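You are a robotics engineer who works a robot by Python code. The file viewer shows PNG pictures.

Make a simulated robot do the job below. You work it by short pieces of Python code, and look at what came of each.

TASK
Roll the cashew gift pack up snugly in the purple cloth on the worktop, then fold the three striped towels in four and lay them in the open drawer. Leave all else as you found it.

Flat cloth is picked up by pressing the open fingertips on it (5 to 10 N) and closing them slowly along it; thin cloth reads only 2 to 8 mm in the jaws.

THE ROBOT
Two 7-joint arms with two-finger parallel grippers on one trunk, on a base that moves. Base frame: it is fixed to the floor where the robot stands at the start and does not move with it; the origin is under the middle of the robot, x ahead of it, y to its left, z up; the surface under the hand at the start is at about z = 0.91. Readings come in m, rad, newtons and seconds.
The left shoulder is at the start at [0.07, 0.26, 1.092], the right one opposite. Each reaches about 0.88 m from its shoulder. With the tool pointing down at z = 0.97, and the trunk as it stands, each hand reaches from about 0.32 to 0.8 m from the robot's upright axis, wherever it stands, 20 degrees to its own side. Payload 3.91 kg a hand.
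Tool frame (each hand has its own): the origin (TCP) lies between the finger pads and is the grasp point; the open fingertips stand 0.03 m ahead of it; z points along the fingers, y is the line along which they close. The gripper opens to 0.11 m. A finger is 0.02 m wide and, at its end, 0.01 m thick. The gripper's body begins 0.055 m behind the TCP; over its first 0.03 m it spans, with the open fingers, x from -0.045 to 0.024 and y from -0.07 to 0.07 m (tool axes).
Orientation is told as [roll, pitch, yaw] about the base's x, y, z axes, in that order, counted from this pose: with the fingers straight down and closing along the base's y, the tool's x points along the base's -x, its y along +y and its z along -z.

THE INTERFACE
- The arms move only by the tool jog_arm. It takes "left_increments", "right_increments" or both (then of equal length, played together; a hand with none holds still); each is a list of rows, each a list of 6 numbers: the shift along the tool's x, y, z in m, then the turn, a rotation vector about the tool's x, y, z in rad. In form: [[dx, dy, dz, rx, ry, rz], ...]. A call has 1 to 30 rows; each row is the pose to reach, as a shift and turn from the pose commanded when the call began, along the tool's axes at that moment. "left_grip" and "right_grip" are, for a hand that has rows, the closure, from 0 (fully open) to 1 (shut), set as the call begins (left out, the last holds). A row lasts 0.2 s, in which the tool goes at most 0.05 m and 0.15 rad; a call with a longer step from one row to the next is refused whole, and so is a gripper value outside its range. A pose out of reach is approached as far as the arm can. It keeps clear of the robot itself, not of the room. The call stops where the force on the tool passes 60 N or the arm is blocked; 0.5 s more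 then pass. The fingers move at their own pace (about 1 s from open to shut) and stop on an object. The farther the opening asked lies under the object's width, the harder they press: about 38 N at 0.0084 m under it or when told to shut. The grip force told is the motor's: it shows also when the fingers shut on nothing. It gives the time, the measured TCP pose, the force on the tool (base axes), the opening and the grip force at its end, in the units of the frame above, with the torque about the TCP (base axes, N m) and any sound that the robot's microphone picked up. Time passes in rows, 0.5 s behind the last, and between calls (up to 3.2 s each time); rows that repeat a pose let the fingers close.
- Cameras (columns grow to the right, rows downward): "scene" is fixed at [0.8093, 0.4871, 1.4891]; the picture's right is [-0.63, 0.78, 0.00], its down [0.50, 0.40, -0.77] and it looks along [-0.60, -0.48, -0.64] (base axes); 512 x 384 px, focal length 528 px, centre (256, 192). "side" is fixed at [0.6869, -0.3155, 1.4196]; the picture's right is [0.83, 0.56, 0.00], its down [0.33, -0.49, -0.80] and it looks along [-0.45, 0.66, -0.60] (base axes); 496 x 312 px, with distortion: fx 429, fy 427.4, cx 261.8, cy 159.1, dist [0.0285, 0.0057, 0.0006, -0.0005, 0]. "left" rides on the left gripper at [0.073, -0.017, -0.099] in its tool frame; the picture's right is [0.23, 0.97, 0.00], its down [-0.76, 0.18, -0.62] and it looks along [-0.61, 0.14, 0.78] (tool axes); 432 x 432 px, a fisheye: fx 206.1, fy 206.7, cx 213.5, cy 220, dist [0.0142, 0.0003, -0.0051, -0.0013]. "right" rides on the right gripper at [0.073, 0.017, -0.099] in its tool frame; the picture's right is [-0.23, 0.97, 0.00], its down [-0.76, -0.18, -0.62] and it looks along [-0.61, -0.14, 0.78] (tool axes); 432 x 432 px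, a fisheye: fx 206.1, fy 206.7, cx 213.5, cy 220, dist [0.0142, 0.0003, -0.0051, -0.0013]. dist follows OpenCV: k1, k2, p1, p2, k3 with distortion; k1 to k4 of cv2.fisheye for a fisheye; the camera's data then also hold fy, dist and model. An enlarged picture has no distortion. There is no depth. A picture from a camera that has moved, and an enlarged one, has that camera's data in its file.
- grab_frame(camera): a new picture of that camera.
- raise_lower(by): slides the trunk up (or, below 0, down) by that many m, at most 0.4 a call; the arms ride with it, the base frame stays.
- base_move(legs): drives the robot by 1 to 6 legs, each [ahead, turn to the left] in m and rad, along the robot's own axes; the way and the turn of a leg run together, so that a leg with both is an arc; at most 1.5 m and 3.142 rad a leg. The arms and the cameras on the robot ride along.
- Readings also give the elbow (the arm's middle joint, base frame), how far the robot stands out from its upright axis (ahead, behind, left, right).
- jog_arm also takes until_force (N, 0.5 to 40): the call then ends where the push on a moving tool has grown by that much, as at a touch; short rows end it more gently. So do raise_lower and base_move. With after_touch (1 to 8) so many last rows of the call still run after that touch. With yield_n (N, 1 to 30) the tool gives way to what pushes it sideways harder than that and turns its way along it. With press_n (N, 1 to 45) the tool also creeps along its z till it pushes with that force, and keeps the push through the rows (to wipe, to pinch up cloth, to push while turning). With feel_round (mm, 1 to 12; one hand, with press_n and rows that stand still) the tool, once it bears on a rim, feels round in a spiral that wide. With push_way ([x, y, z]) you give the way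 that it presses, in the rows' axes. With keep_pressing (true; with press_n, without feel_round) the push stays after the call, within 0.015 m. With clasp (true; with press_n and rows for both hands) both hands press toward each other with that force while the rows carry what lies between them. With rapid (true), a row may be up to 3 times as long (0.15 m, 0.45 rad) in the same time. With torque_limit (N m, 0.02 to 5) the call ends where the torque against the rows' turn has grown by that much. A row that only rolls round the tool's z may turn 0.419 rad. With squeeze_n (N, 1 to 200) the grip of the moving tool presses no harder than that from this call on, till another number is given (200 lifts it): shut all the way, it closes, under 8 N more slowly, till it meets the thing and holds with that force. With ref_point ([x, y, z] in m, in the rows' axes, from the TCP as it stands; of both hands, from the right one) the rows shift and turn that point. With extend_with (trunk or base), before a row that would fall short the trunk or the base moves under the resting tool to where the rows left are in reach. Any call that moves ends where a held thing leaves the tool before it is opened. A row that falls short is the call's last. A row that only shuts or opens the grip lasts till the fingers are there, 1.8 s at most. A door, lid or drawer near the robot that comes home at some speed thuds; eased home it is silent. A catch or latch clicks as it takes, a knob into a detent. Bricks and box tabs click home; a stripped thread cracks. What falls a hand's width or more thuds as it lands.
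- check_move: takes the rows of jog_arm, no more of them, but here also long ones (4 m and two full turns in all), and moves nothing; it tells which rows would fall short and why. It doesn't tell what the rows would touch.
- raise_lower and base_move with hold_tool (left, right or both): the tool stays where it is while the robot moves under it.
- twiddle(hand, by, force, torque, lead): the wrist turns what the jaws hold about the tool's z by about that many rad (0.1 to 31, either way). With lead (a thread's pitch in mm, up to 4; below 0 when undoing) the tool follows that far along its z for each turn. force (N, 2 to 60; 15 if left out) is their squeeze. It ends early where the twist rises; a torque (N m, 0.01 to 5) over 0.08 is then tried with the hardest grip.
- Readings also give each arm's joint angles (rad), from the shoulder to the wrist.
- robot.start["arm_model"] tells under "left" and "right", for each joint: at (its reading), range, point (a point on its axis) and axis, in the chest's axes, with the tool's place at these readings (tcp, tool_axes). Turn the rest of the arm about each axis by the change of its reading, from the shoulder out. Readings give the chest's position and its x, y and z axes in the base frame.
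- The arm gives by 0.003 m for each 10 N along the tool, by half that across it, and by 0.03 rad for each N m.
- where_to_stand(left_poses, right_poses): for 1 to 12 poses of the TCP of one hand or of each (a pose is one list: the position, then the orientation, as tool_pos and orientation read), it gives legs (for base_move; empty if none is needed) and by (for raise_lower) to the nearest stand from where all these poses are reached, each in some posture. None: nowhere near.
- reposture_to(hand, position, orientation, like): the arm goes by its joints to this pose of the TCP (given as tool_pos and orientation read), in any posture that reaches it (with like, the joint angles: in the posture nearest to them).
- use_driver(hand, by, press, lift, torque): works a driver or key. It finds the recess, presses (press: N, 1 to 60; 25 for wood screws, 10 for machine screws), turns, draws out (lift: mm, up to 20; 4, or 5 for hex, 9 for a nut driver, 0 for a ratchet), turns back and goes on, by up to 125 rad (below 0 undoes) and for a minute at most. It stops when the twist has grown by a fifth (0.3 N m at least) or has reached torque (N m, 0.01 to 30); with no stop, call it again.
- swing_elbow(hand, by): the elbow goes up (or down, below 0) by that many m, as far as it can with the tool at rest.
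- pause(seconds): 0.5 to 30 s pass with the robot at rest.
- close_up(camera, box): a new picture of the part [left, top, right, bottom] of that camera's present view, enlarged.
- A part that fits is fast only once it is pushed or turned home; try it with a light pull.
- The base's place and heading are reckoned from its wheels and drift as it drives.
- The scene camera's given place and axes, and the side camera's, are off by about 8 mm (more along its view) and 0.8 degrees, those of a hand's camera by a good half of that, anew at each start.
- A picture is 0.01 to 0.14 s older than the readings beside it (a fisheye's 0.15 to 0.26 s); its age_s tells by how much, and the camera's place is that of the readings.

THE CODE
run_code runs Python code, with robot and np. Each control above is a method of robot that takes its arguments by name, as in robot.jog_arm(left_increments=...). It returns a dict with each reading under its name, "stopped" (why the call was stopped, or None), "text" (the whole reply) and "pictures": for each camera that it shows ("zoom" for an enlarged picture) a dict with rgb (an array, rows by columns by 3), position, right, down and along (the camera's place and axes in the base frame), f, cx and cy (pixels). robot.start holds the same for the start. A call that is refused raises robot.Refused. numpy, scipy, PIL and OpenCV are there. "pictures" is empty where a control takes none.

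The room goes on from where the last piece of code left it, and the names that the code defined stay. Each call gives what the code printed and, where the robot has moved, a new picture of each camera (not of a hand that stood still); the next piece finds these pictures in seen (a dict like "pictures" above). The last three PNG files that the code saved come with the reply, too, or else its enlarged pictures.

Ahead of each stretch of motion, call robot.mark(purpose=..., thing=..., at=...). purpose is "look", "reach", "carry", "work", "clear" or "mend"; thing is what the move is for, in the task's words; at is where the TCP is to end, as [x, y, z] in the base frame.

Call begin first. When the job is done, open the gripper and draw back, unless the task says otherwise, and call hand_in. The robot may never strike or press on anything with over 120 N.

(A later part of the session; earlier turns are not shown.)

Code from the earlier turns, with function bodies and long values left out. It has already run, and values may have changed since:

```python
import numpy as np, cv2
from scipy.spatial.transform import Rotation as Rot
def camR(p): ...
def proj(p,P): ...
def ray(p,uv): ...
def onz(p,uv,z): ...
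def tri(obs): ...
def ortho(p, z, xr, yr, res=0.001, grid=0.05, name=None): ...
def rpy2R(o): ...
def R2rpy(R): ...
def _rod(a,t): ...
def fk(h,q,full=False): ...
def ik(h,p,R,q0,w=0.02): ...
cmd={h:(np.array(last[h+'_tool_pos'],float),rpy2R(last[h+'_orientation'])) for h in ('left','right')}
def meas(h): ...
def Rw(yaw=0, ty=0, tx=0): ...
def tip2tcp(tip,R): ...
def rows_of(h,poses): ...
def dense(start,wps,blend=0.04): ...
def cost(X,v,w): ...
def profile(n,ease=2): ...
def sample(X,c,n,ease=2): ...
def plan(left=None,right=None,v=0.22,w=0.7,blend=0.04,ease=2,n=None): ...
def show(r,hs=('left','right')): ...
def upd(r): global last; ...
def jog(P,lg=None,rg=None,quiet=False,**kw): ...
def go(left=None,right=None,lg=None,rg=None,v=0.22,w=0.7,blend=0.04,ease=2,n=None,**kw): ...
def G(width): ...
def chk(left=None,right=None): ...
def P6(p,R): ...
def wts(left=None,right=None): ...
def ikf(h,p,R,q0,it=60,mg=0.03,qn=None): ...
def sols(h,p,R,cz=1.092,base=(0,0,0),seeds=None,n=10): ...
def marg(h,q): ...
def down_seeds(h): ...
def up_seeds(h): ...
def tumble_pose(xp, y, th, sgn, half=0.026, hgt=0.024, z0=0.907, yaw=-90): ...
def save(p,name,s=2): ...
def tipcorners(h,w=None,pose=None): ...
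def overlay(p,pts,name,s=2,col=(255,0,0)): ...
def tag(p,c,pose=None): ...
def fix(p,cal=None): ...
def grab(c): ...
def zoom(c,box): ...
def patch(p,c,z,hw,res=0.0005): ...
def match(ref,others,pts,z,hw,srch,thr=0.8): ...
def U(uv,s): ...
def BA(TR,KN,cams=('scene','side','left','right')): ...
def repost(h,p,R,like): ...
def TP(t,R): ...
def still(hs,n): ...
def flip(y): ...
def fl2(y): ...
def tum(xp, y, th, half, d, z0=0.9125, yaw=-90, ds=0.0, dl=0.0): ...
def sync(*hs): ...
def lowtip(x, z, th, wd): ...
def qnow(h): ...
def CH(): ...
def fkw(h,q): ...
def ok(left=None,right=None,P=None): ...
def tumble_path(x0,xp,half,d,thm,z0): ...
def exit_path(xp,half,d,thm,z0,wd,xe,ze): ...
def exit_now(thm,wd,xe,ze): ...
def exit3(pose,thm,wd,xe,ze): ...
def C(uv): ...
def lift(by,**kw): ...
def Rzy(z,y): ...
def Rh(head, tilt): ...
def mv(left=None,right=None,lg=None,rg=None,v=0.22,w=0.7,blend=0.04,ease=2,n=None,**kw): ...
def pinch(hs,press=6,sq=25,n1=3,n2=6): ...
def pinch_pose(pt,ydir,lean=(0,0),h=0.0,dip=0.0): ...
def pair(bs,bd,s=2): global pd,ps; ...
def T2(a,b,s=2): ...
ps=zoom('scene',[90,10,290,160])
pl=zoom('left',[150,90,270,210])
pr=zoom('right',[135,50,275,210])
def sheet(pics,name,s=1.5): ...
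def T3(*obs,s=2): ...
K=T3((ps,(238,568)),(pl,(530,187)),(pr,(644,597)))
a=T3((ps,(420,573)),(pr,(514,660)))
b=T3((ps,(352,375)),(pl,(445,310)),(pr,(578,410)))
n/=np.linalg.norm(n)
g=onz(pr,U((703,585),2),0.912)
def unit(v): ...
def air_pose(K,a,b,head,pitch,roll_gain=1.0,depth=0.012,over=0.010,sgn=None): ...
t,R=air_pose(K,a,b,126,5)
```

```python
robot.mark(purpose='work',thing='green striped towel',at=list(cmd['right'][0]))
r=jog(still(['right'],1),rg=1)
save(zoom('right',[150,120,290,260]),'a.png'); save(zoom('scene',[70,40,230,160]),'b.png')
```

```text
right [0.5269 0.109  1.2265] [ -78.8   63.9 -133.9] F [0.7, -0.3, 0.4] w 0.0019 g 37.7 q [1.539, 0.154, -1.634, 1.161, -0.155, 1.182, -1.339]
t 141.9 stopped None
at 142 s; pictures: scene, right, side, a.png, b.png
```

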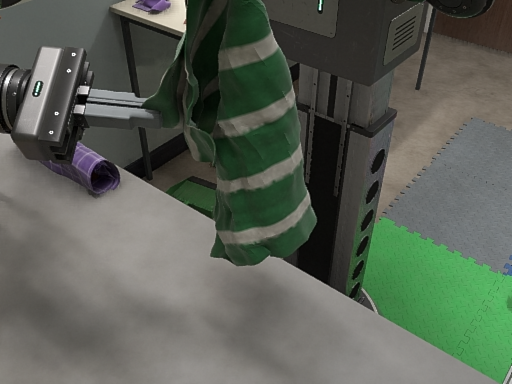

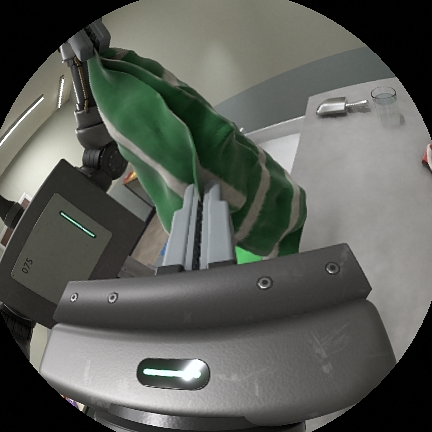

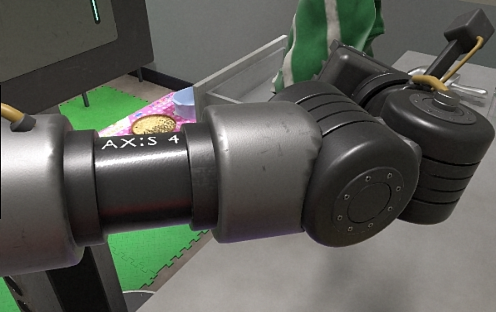

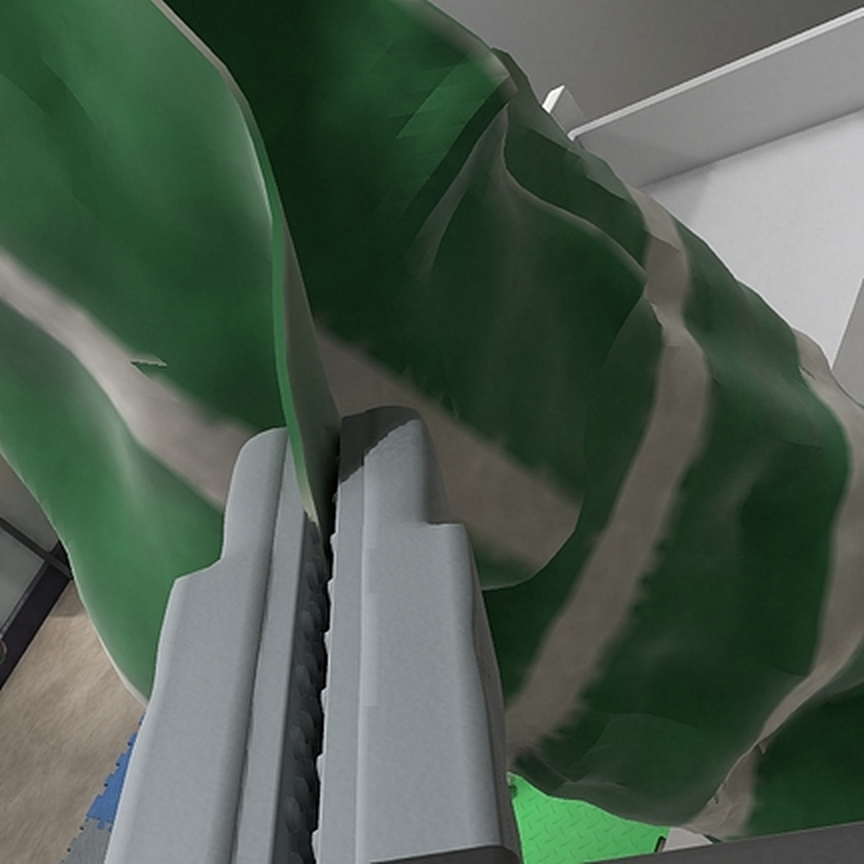

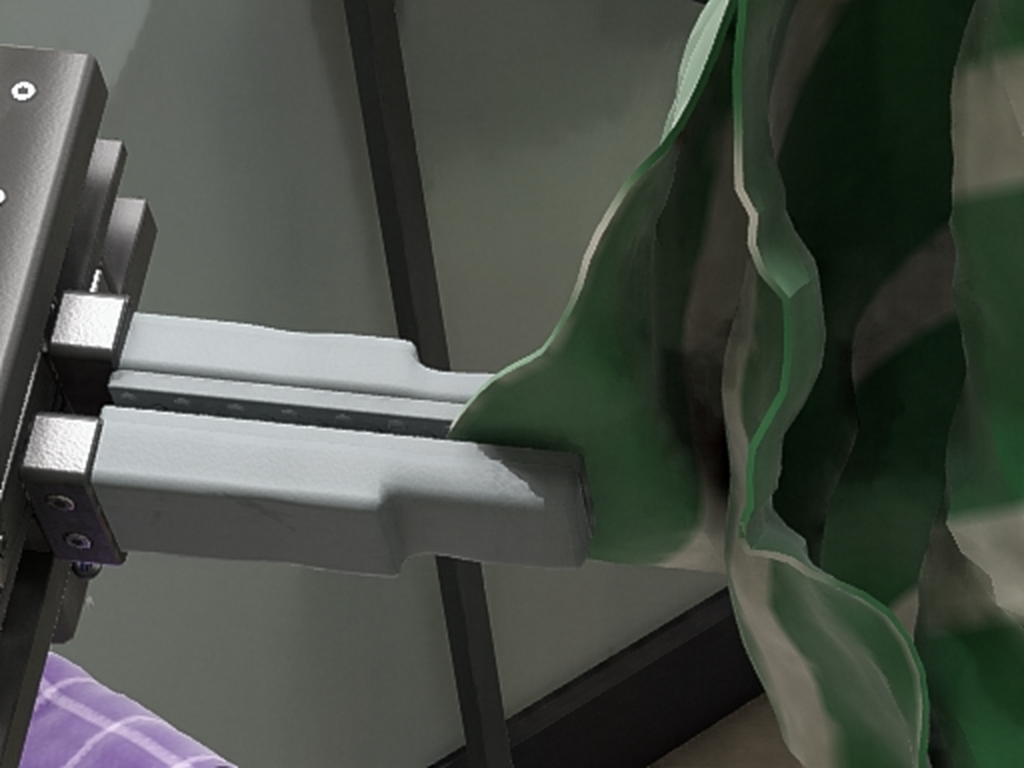

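```python
sync()
robot.mark(purpose='work',thing='green striped towel',at=list(tip2tcp([0.49,0.06,1.32],Rw(-90,0,30))))
r=mv(left=[TP([0.49,0.19,1.33],Rw(-225,0,-28))],right=[TP([0.49,0.06,1.32],Rw(-90,0,30))],w=0.6)
print(r['left_width'],r['right_width'])
r=jog(still(['left'],1),lg=G(0.04),quiet=True)
RLs=Rw(-270,0,-75)
robot.mark(purpose='work',thing='green striped towel',at=list(tip2tcp([0.49,0.08,1.41],Rw(-90,0,15))))
r=mv(left=[TP([0.49,0.26,1.33],Rw(-245,0,-35)),TP([0.48,0.27,1.16],RLs)],right=[TP([0.49,0.08,1.41],Rw(-90,0,15))],w=0.6)
```

```text
left [0.4903 0.2043 1.3566] [ 21.1  19.2 138.8] F [0.5, -0.3, 1.2] w 0.0037 g 32.6 q [2.545, 0.648, -2.133, 1.74, -0.911, 0.965, -0.97]
right [0.4896 0.0448 1.3463] [ -0.1  30.  -89.7] F [-0.1, 0.3, 0.0] w 0.0019 g 38.2 q [2.396, 0.187, -1.944, 1.607, -0.609, 0.777, -1.251]
t 145.6 stopped None
0.0037 0.0019
left [0.4783 0.2993 1.1676] [ 0.9 74.8 91. ] F [1.8, -0.2, 2.6] w 0.0398 g 0.1 q [1.847, 1.25, -2.108, 1.833, -0.168, 0.962, -1.941]
right [0.4891 0.0731 1.4395] [  0.2  15.1 -89.8] F [-0.1, 0.0, -0.6] w 0.0019 g 38.0 q [2.627, -0.161, -2.182, 1.124, -0.705, 1.311, -1.386]
t 149.4 stopped None
at 149 s; pictures: scene, right, left, side
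```

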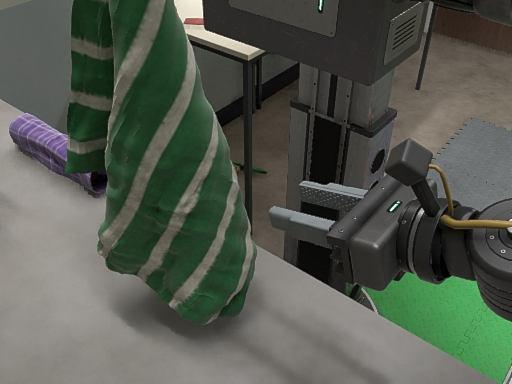

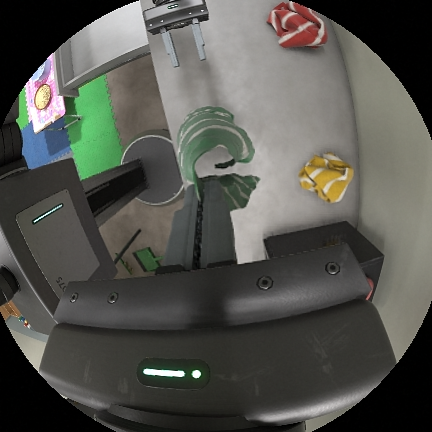

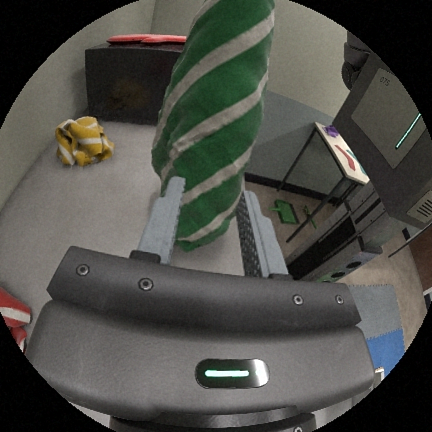

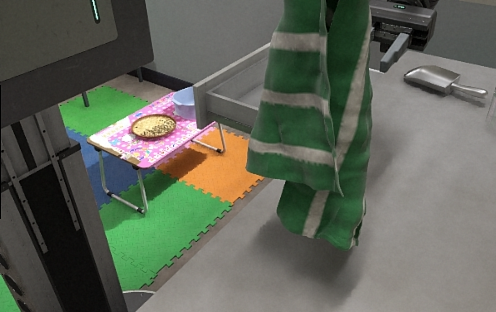

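```python
ps=zoom('scene',[20,90,330,330]); pd=zoom('side',[200,70,440,260]); pr=zoom('right',[165,100,280,215])
save(ps,'a.png'); save(pd,'b.png'); save(pr,'c.png')
```

```text
at 153 s; pictures: a.png, b.png, c.png
```

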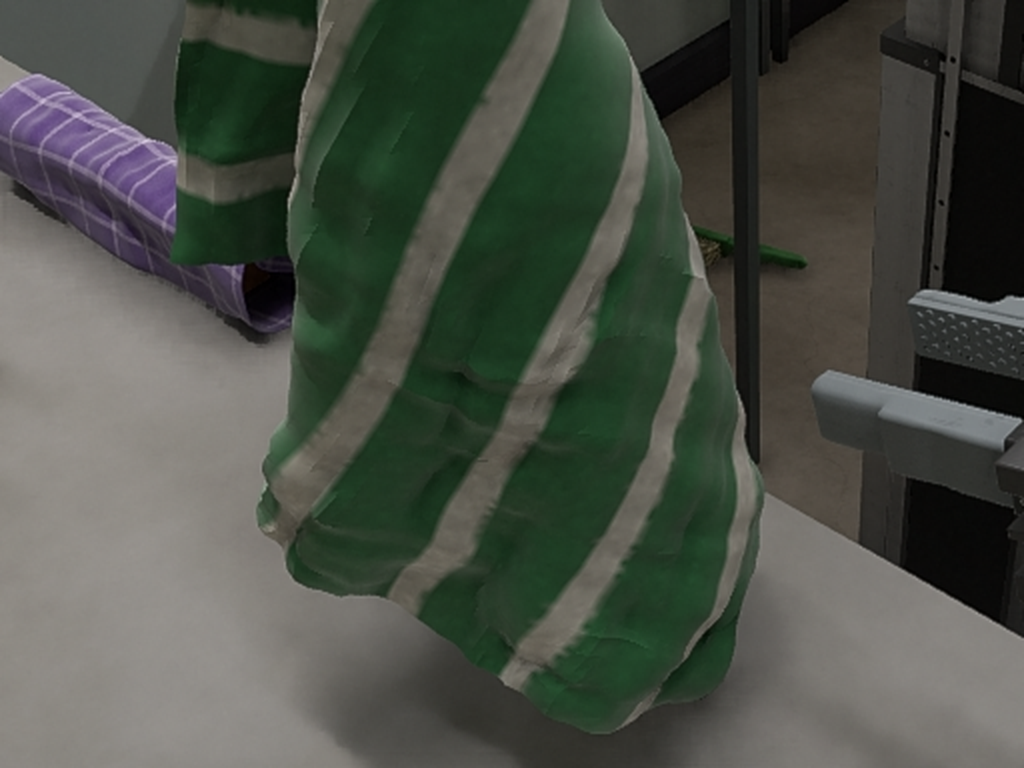

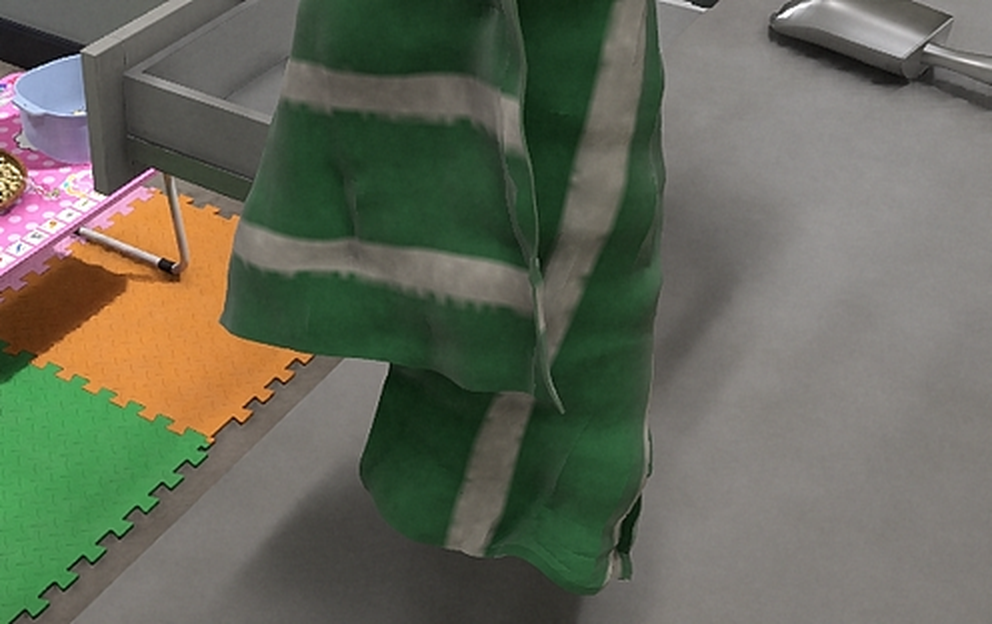

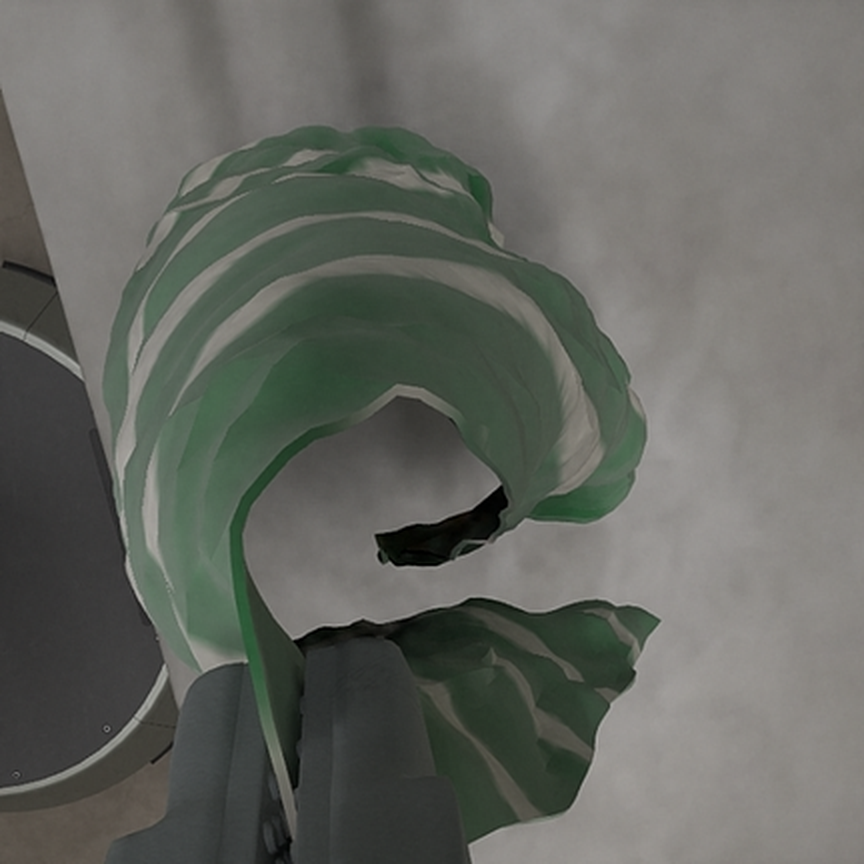

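```python
K=T3((ps,(172,260)),(pd,(563,412)),(pr,(660,620)))
p,R=meas('right'); print('edge length',np.linalg.norm(K-(p+0.005*R[:,2])))
sync()
robot.mark(purpose='work',thing='green striped towel',at=list(tip2tcp([0.52,0.06,1.41],Rw(-295,0,0))))
r=mv(right=[TP([0.50,0.07,1.41],Rw(-190,0,8)),TP([0.52,0.06,1.41],Rw(-295,0,0))],w=0.72)
```

```text
[0.5626 0.0168 1.1266] [0.0013 0.0012 0.0016]
edge length 0.32187774081884035
right hand would fall short: row 17, 20, 21, 22, 23, 24, 25, 26, 27 (row 17: the arm would meet the robot's body; short by 0.001 m and 0.14 rad; the last pose is in reach with the trunk moved by 0.05 m; with extend_with the robot looks for a place from which the rows are in reach)
Traceback (most recent call last):
  File "code69", line 6, in <module>
    r=mv(right=[TP([0.50,0.07,1.41],Rw(-190,0,8)),TP([0.52,0.06,1.41],Rw(-295,0,0))],w=0.72)
  File "code49", line 10, in mv
    if not ok(P=P): raise RuntimeError('out of reach; not moved')
                    ^^^^^^^^^^^^^^^^^^^^^^^^^^^^^^^^^^^^^^^^^^^^^
RuntimeError: out of reach; not moved
at 153 s; pictures: scene, side
```

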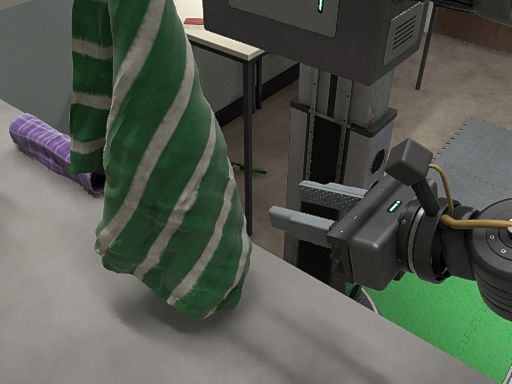

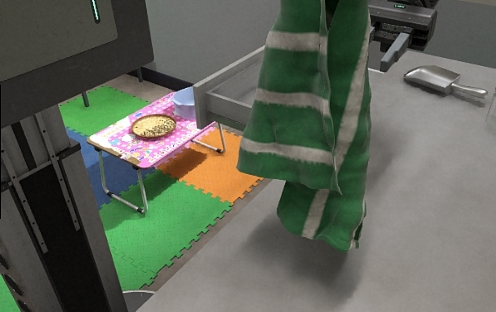

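```python
print(T3((ps,(610,732)),(pd,(598,594))))
for W in ([TP([0.50,0.06,1.41],Rw(-190,0,12)),TP([0.51,0.04,1.41],Rw(-295,0,10))],[TP([0.50,0.06,1.41],Rw(-190,0,15)),TP([0.51,0.05,1.41],Rw(-295,0,15))]):
    P=plan(right=W,w=0.72)
    if ok(P=P): r=jog(P); break
```

```text
[0.5238 0.1609 0.9048] [0.0197 0.0197]
[0.5238 0.1609 0.9048]
right hand would fall short: row 23, 24, 25, 26, 27 (row 23: joint 3, 7 at its end (1 is at the shoulder); short by 0.002 m and 0.838 rad; another posture of the arm reaches the last pose; with extend_with the robot looks for a place from which the rows are in reach)
right hand would fall short: row 23, 24, 25, 26, 27 (row 23: joint 3, 7 at its end (1 is at the shoulder); short by 0.002 m and 0.803 rad; another posture of the arm reaches the last pose; with extend_with the robot looks for a place from which the rows are in reach)
at 154 s; pictures: scene, side
```

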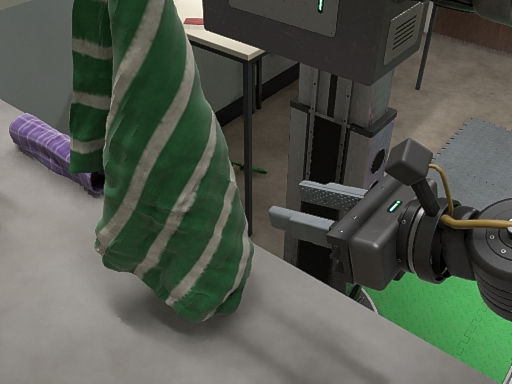

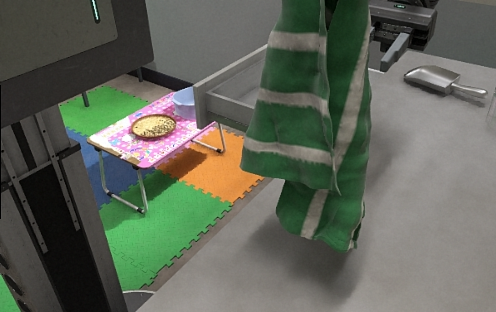

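```python
def rows_of(h,poses):
    p0,Q=cmd[h]; out=[]; prev=np.zeros(3)
    for p,R in poses:
        v=Rot.from_matrix(Q.T@R).as_rotvec(); a=np.linalg.norm(v)
        if a>1e-6:
            v2=v*(1-2*np.pi/a)
            if np.linalg.norm(v2-prev)<np.linalg.norm(v-prev): v=v2
        prev=v; out.append(list(map(float,np.r_[Q.T@(np.array(p)-p0),v])))
    return out
for W in ([TP([0.50,0.06,1.41],Rw(-190,0,12)),TP([0.51,0.04,1.41],Rw(-295,0,10))],[TP([0.50,0.06,1.41],Rw(-190,0,15)),TP([0.51,0.05,1.41],Rw(-295,0,15))]):
    P=plan(right=W,w=0.7)
    if ok(P=P): r=jog(P); break
```

```text
right [0.5105 0.0347 1.4395] [ 4.2 -9.3 65. ] F [-0.7, -0.1, -0.2] w 0.0019 g 37.9 q [2.599, -0.278, -2.337, 0.911, -1.14, 1.471, 1.663]
t 159.9 stopped None
at 160 s; pictures: scene, right, side
```

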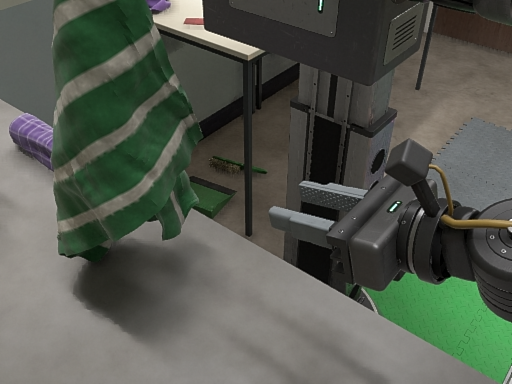

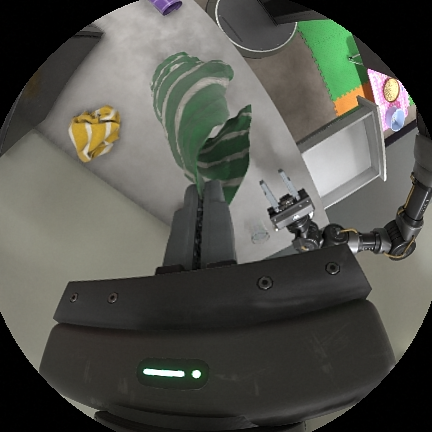

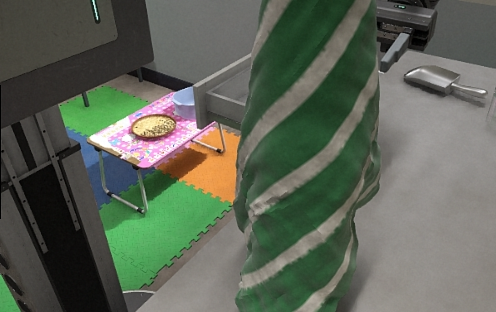

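```python
ps=zoom('scene',[30,40,290,270]); pl=zoom('left',[120,60,300,240]); pr=zoom('right',[140,45,280,205])
save(ps,'a.png'); save(pl,'b.png'); save(pr,'c.png')
```

```text
at 163 s; pictures: a.png, b.png, c.png
```

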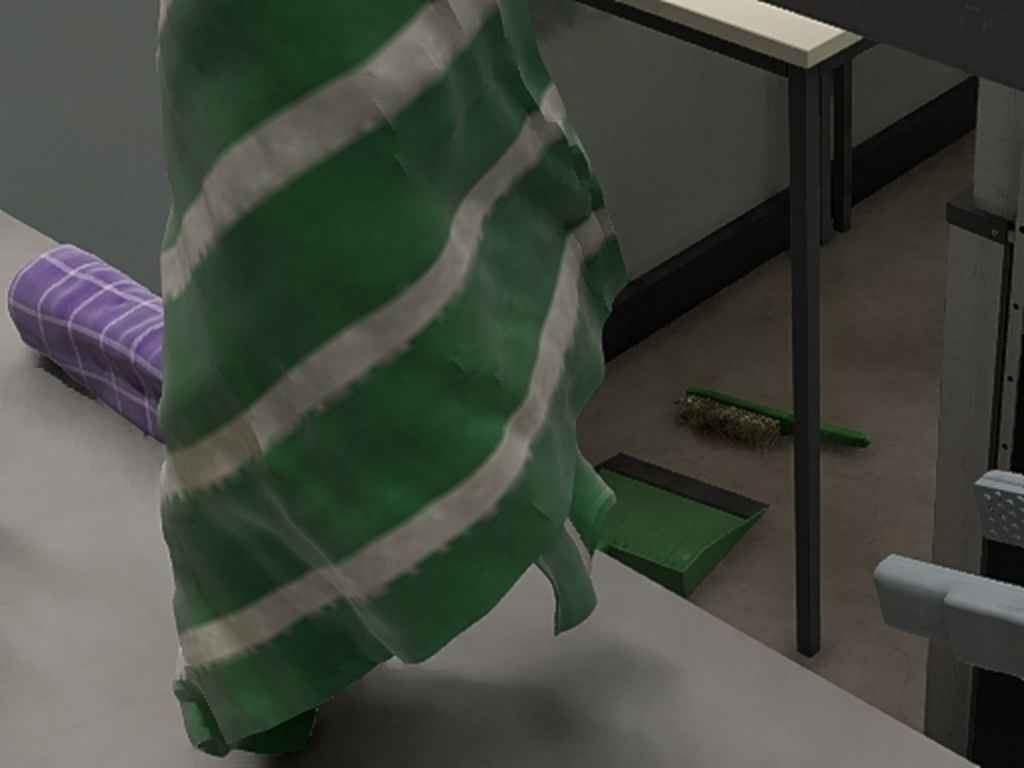

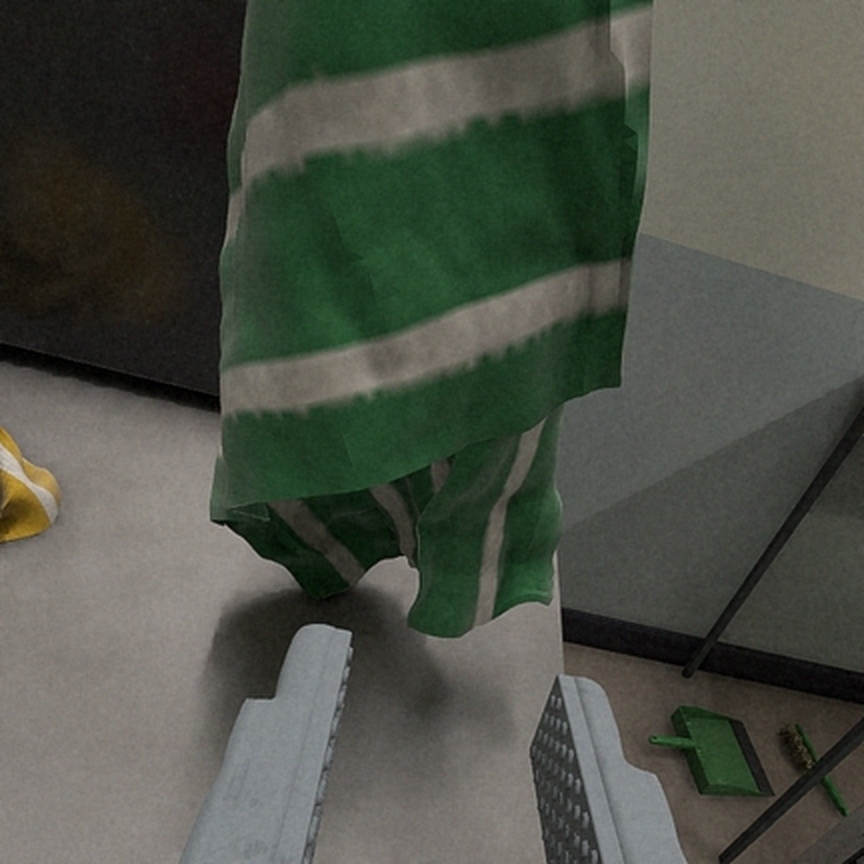

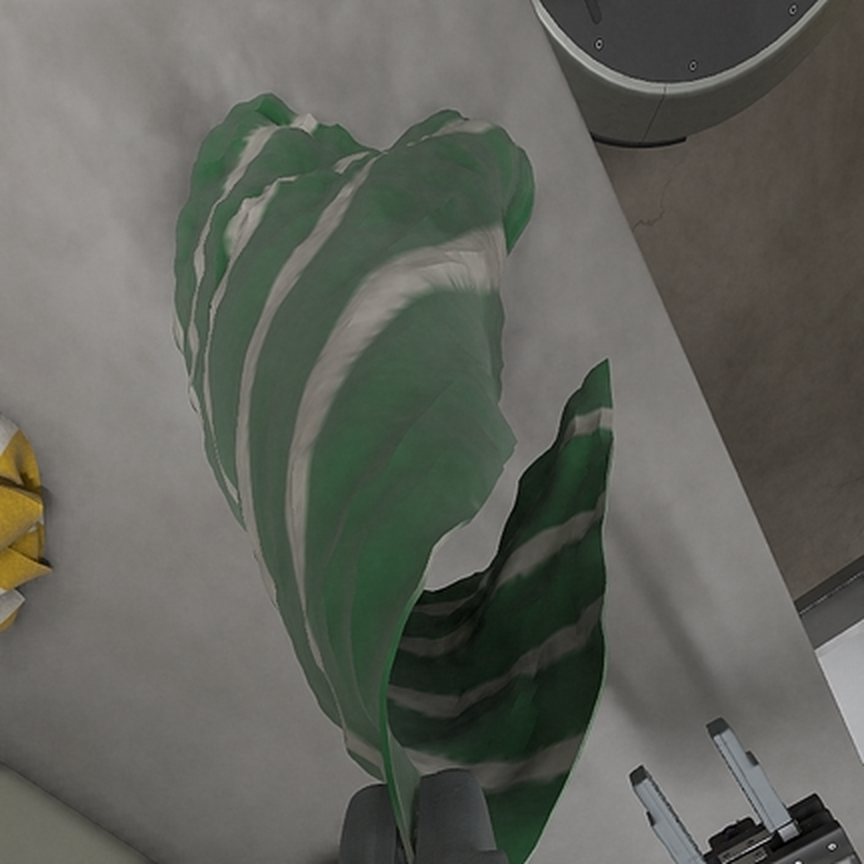

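```python
K=T3((pl,(621,386)),(pr,(608,359)))
print(proj(ps,K)*2)
a=T3((pl,(629,283)),(pr,(611,420)))
b=T3((pl,(563,402)),(pr,(572,398)))
print(a-K,b-K,unit(np.cross(a-K,b-K)))
KB=T3((ps,(556,634)),(pl,(409,624))); p,R=meas('right'); print(np.linalg.norm(KB-p))
print(T3((ps,(215,755)),(pl,(213,521))),T3((ps,(300,750)),(pl,(318,599))))
```

```text
[0.419  0.0834 1.1469] [0.0017 0.0017]
[625.8678 283.0582]
[0.4316 0.0904 1.1816] [0.0016 0.0016]
[0.4383 0.0885 1.1382] [0.0026 0.0026]
[0.0125 0.007  0.0347] [ 0.0193  0.0051 -0.0087] [-0.2931  0.9522 -0.0867]
[0.4793 0.089  1.0138] [0.0005 0.0005]
0.43026512394967337
[0.5957 0.0185 0.9951] [0. 0.]
[ 0.538  -0.0261  0.9162] [0.0012 0.0012]
[0.5957 0.0185 0.9951] [ 0.538  -0.0261  0.9162]
at 163 s; pictures: none, as the robot has not moved
```

```python
ps=zoom('scene',[135,175,225,255]); pl=zoom('left',[190,140,255,205]); pd=zoom('side',[300,130,420,230])
save(ps,'a.png'); save(pl,'b.png'); overlay(pd,{'KB':KB},'c.png')
```

```text
at 163 s; pictures: a.png, b.png, c.png
```

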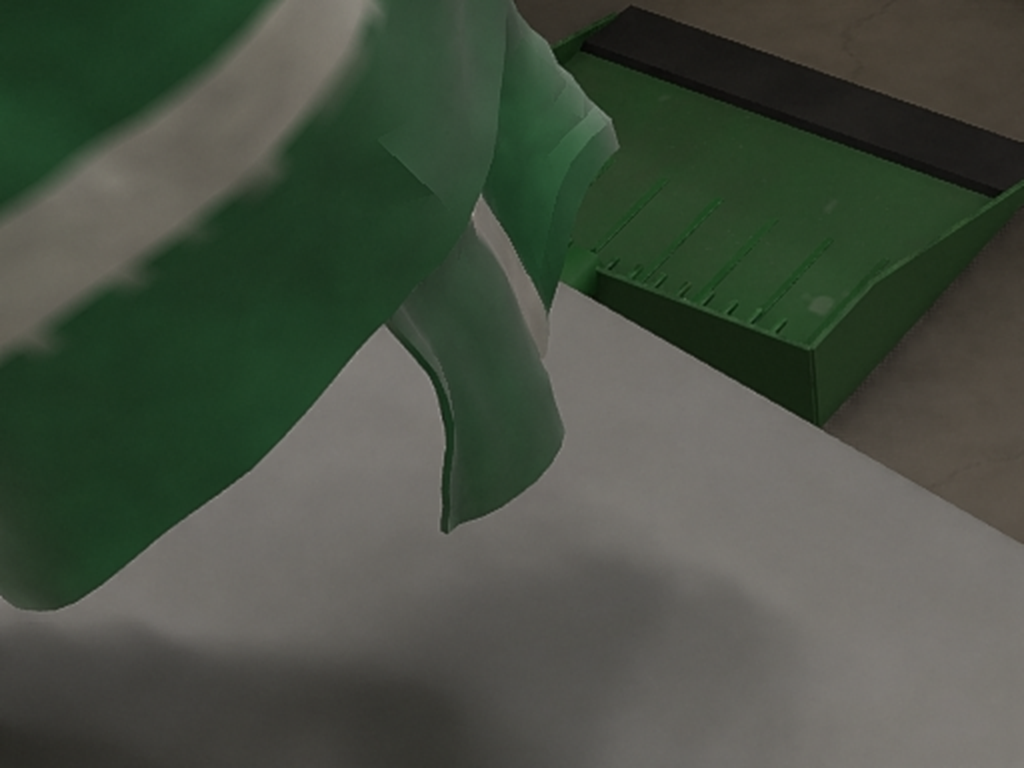

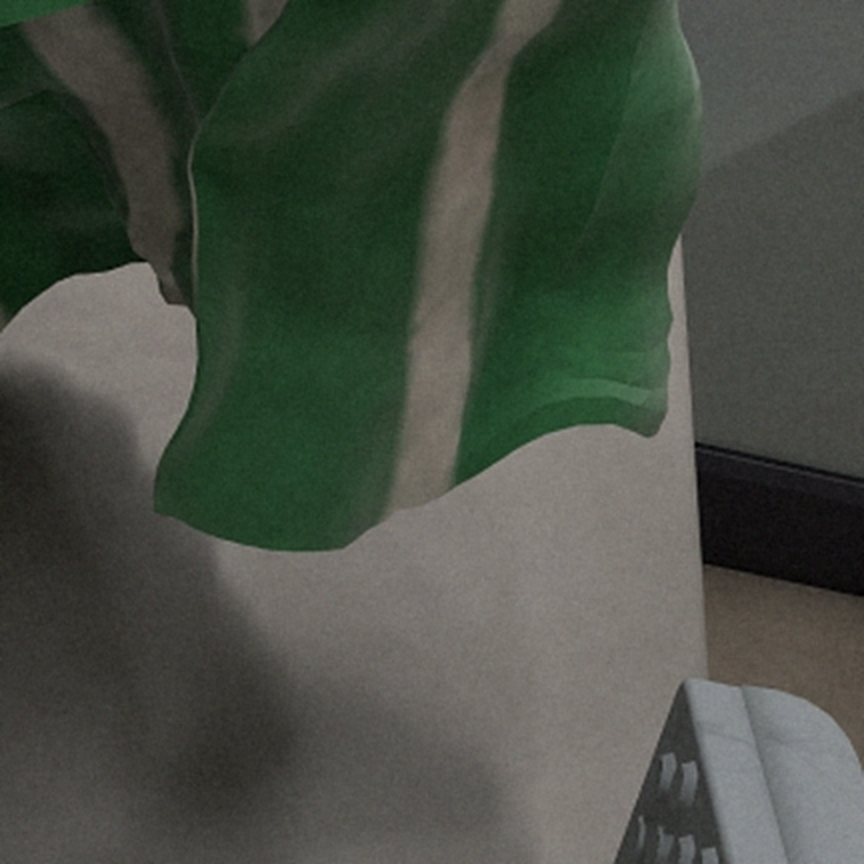

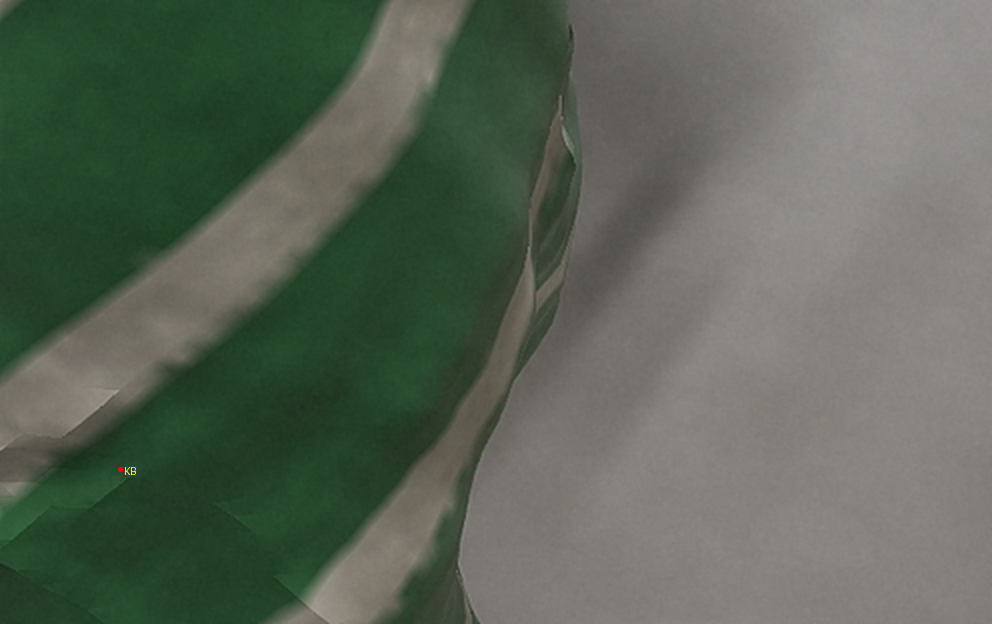

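```python
def curve(p1,c1,p2,c2,s=2):
    c2=np.array(c2,float); d=np.r_[0,np.cumsum(np.linalg.norm(np.diff(c2,axis=0),axis=1))]; t=np.linspace(0,d[-1],120)
    D2=np.c_[np.interp(t,d,c2[:,0]),np.interp(t,d,c2[:,1])]; out=[]
    for uv in c1:
        c=[tri([(p1,U(uv,s)),(p2,U(w,s))]) for w in D2]; e=np.array([x[1][0] for x in c]); i=e.argmin(); out.append(c[i][0]); print(uv,D2[i].round(),c[i][0],e[i].round(4))
    return np.array(out)
K=T3((ps,(446,532)),(pl,(157,510)))
eB=curve(ps,[(447,450),(438,385),(390,328)],pl,[(157,510),(160,470),(192,410),(197,340),(192,160),(240,65),(285,0)])
print(T3((ps,(562,436)),(pl,(335,549))),T3((ps,(545,357)),(pl,(390,516))),T3((ps,(550,315)),(pl,(452,487))))
```

```text
[0.4793 0.0891 1.0124] [0.0008 0.0008]
(447, 450) [184. 425.] [0.4785 0.0905 1.0292] 0.0
(438, 385) [196. 354.] [0.4792 0.0913 1.0422] 0.0001
(390, 328) [195. 276.] [0.4812 0.0854 1.0504] 0.0001
[0.4518 0.084  1.0075] [0.0009 0.0009]
[0.443  0.0727 1.008 ] [0.0025 0.0025]
[0.4339 0.0639 1.0068] [0.0011 0.0011]
[0.4518 0.084  1.0075] [0.443  0.0727 1.008 ] [0.4339 0.0639 1.0068]
at 163 s; pictures: none, as the robot has not moved
```

```python
def Rz(a): return Rot.from_euler('z',a,degrees=True).as_matrix()
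sync()
p,R=cmd['right']; tipR=p+0.03*R[:,2]
robot.mark(purpose='reach',thing='green striped towel',at=[0.47,0.09,1.03])
done=False
for ang,Rn,tp in ((60,Rz(60)@R,[0.49,0.03,1.425]),(60,Rz(60)@R,[0.48,0.0,1.42]),(60,Rw(-235,4,10),[0.49,0.03,1.42])):
    P=plan(right=[TP(tp,Rn)],left=[TP([0.49,0.22,1.07],Rw(-270,0,-70))],w=0.6)
    if ok(P=P): r=jog(P); done=True; break
ps=zoom('scene',[60,120,240,290]); pl=zoom('left',[130,60,290,220]); save(ps,'a.png'); save(pl,'b.png')
```

```text
left [0.4899 0.2478 1.0806] [ 0.4 70.  90.1] F [1.0, 0.0, 2.7] w 0.0398 g 0.1 q [1.667, 1.091, -2.131, 1.815, -0.106, 0.777, -2.044]
right [0.4951 0.0274 1.4549] [  4.3  -9.1 124.7] F [0.1, 0.3, -0.3] w 0.0019 g 37.9 q [2.641, -0.271, -2.512, 0.953, -0.513, 1.716, 1.124]
t 166.0 stopped None
at 166 s; pictures: scene, right, left, side, a.png, b.png
```

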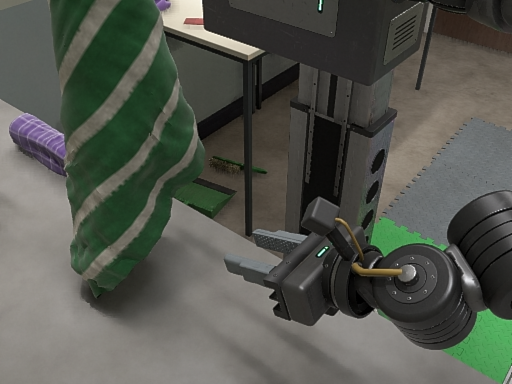

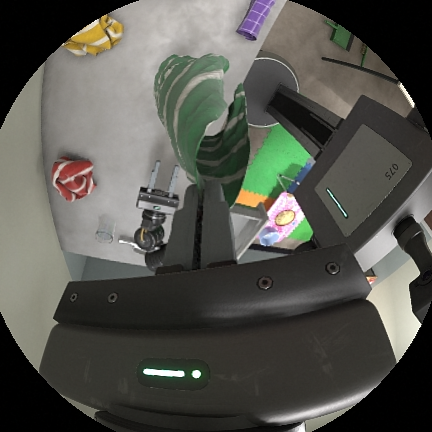

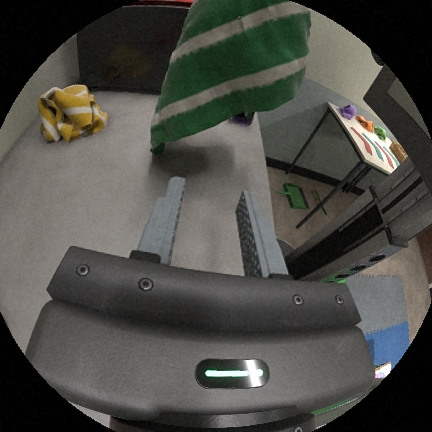

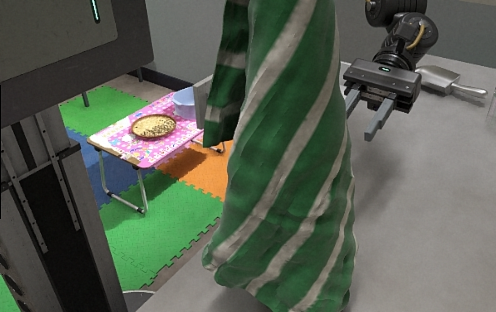

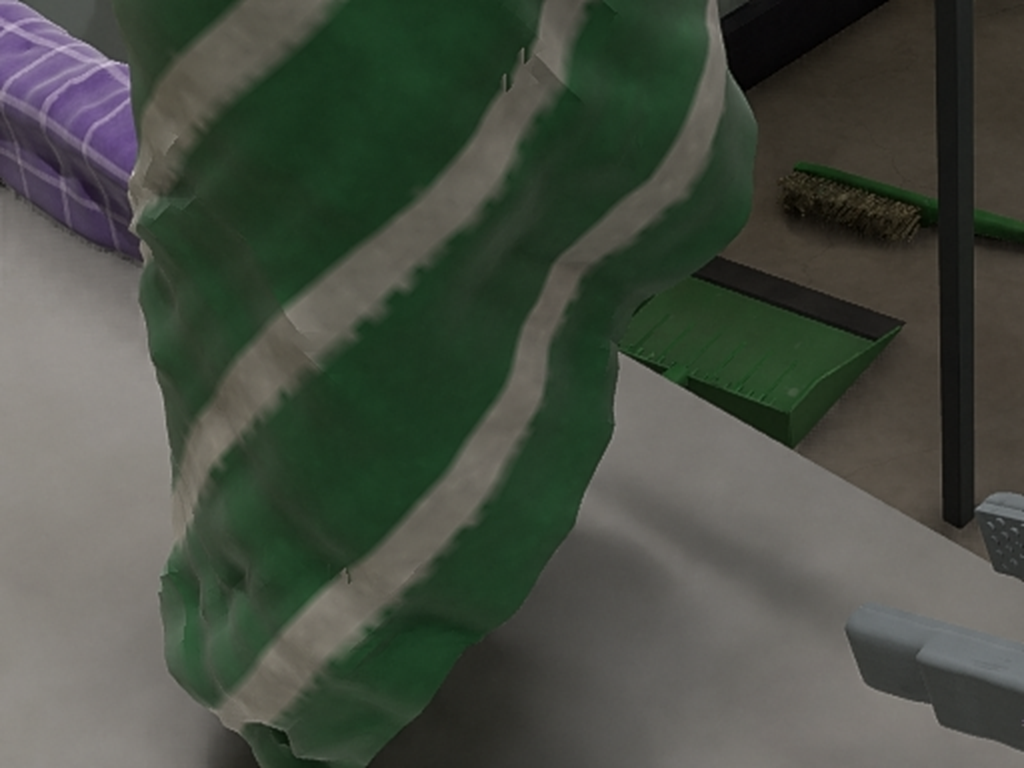

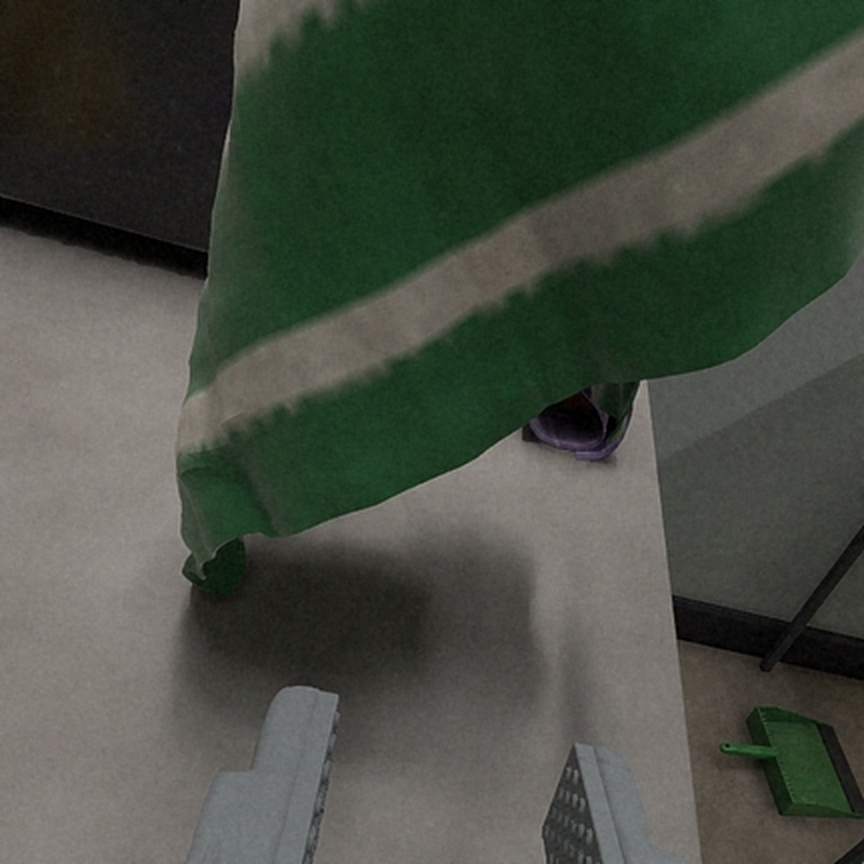

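```python
sync()
robot.mark(purpose='mend',thing='green striped towel',at=list(tip2tcp([0.51,0.06,1.45],Rw(-280,0,48))))
r=mv(right=[TP([0.50,0.045,1.435],Rw(-262,0,25)),TP([0.51,0.06,1.45],Rw(-280,0,48))],w=0.5)
r=robot.pause(seconds=1.0); upd(r)
ps=zoom('scene',[40,60,300,290]); pl=grab('left'); pr=grab('right'); save(ps,'a.png'); save(pl,'b.png'); save(pr,'c.png')
```

```text
right [0.5103 0.0373 1.4696] [ 11.1 -47.1  75.2] F [-0.1, 0.2, 0.0] w 0.0019 g 38.5 q [2.285, 0.295, -1.571, 1.375, -0.841, 0.829, 1.916]
t 169.5 stopped None
at 171 s; pictures: scene, right, side, a.png, b.png, c.png
```

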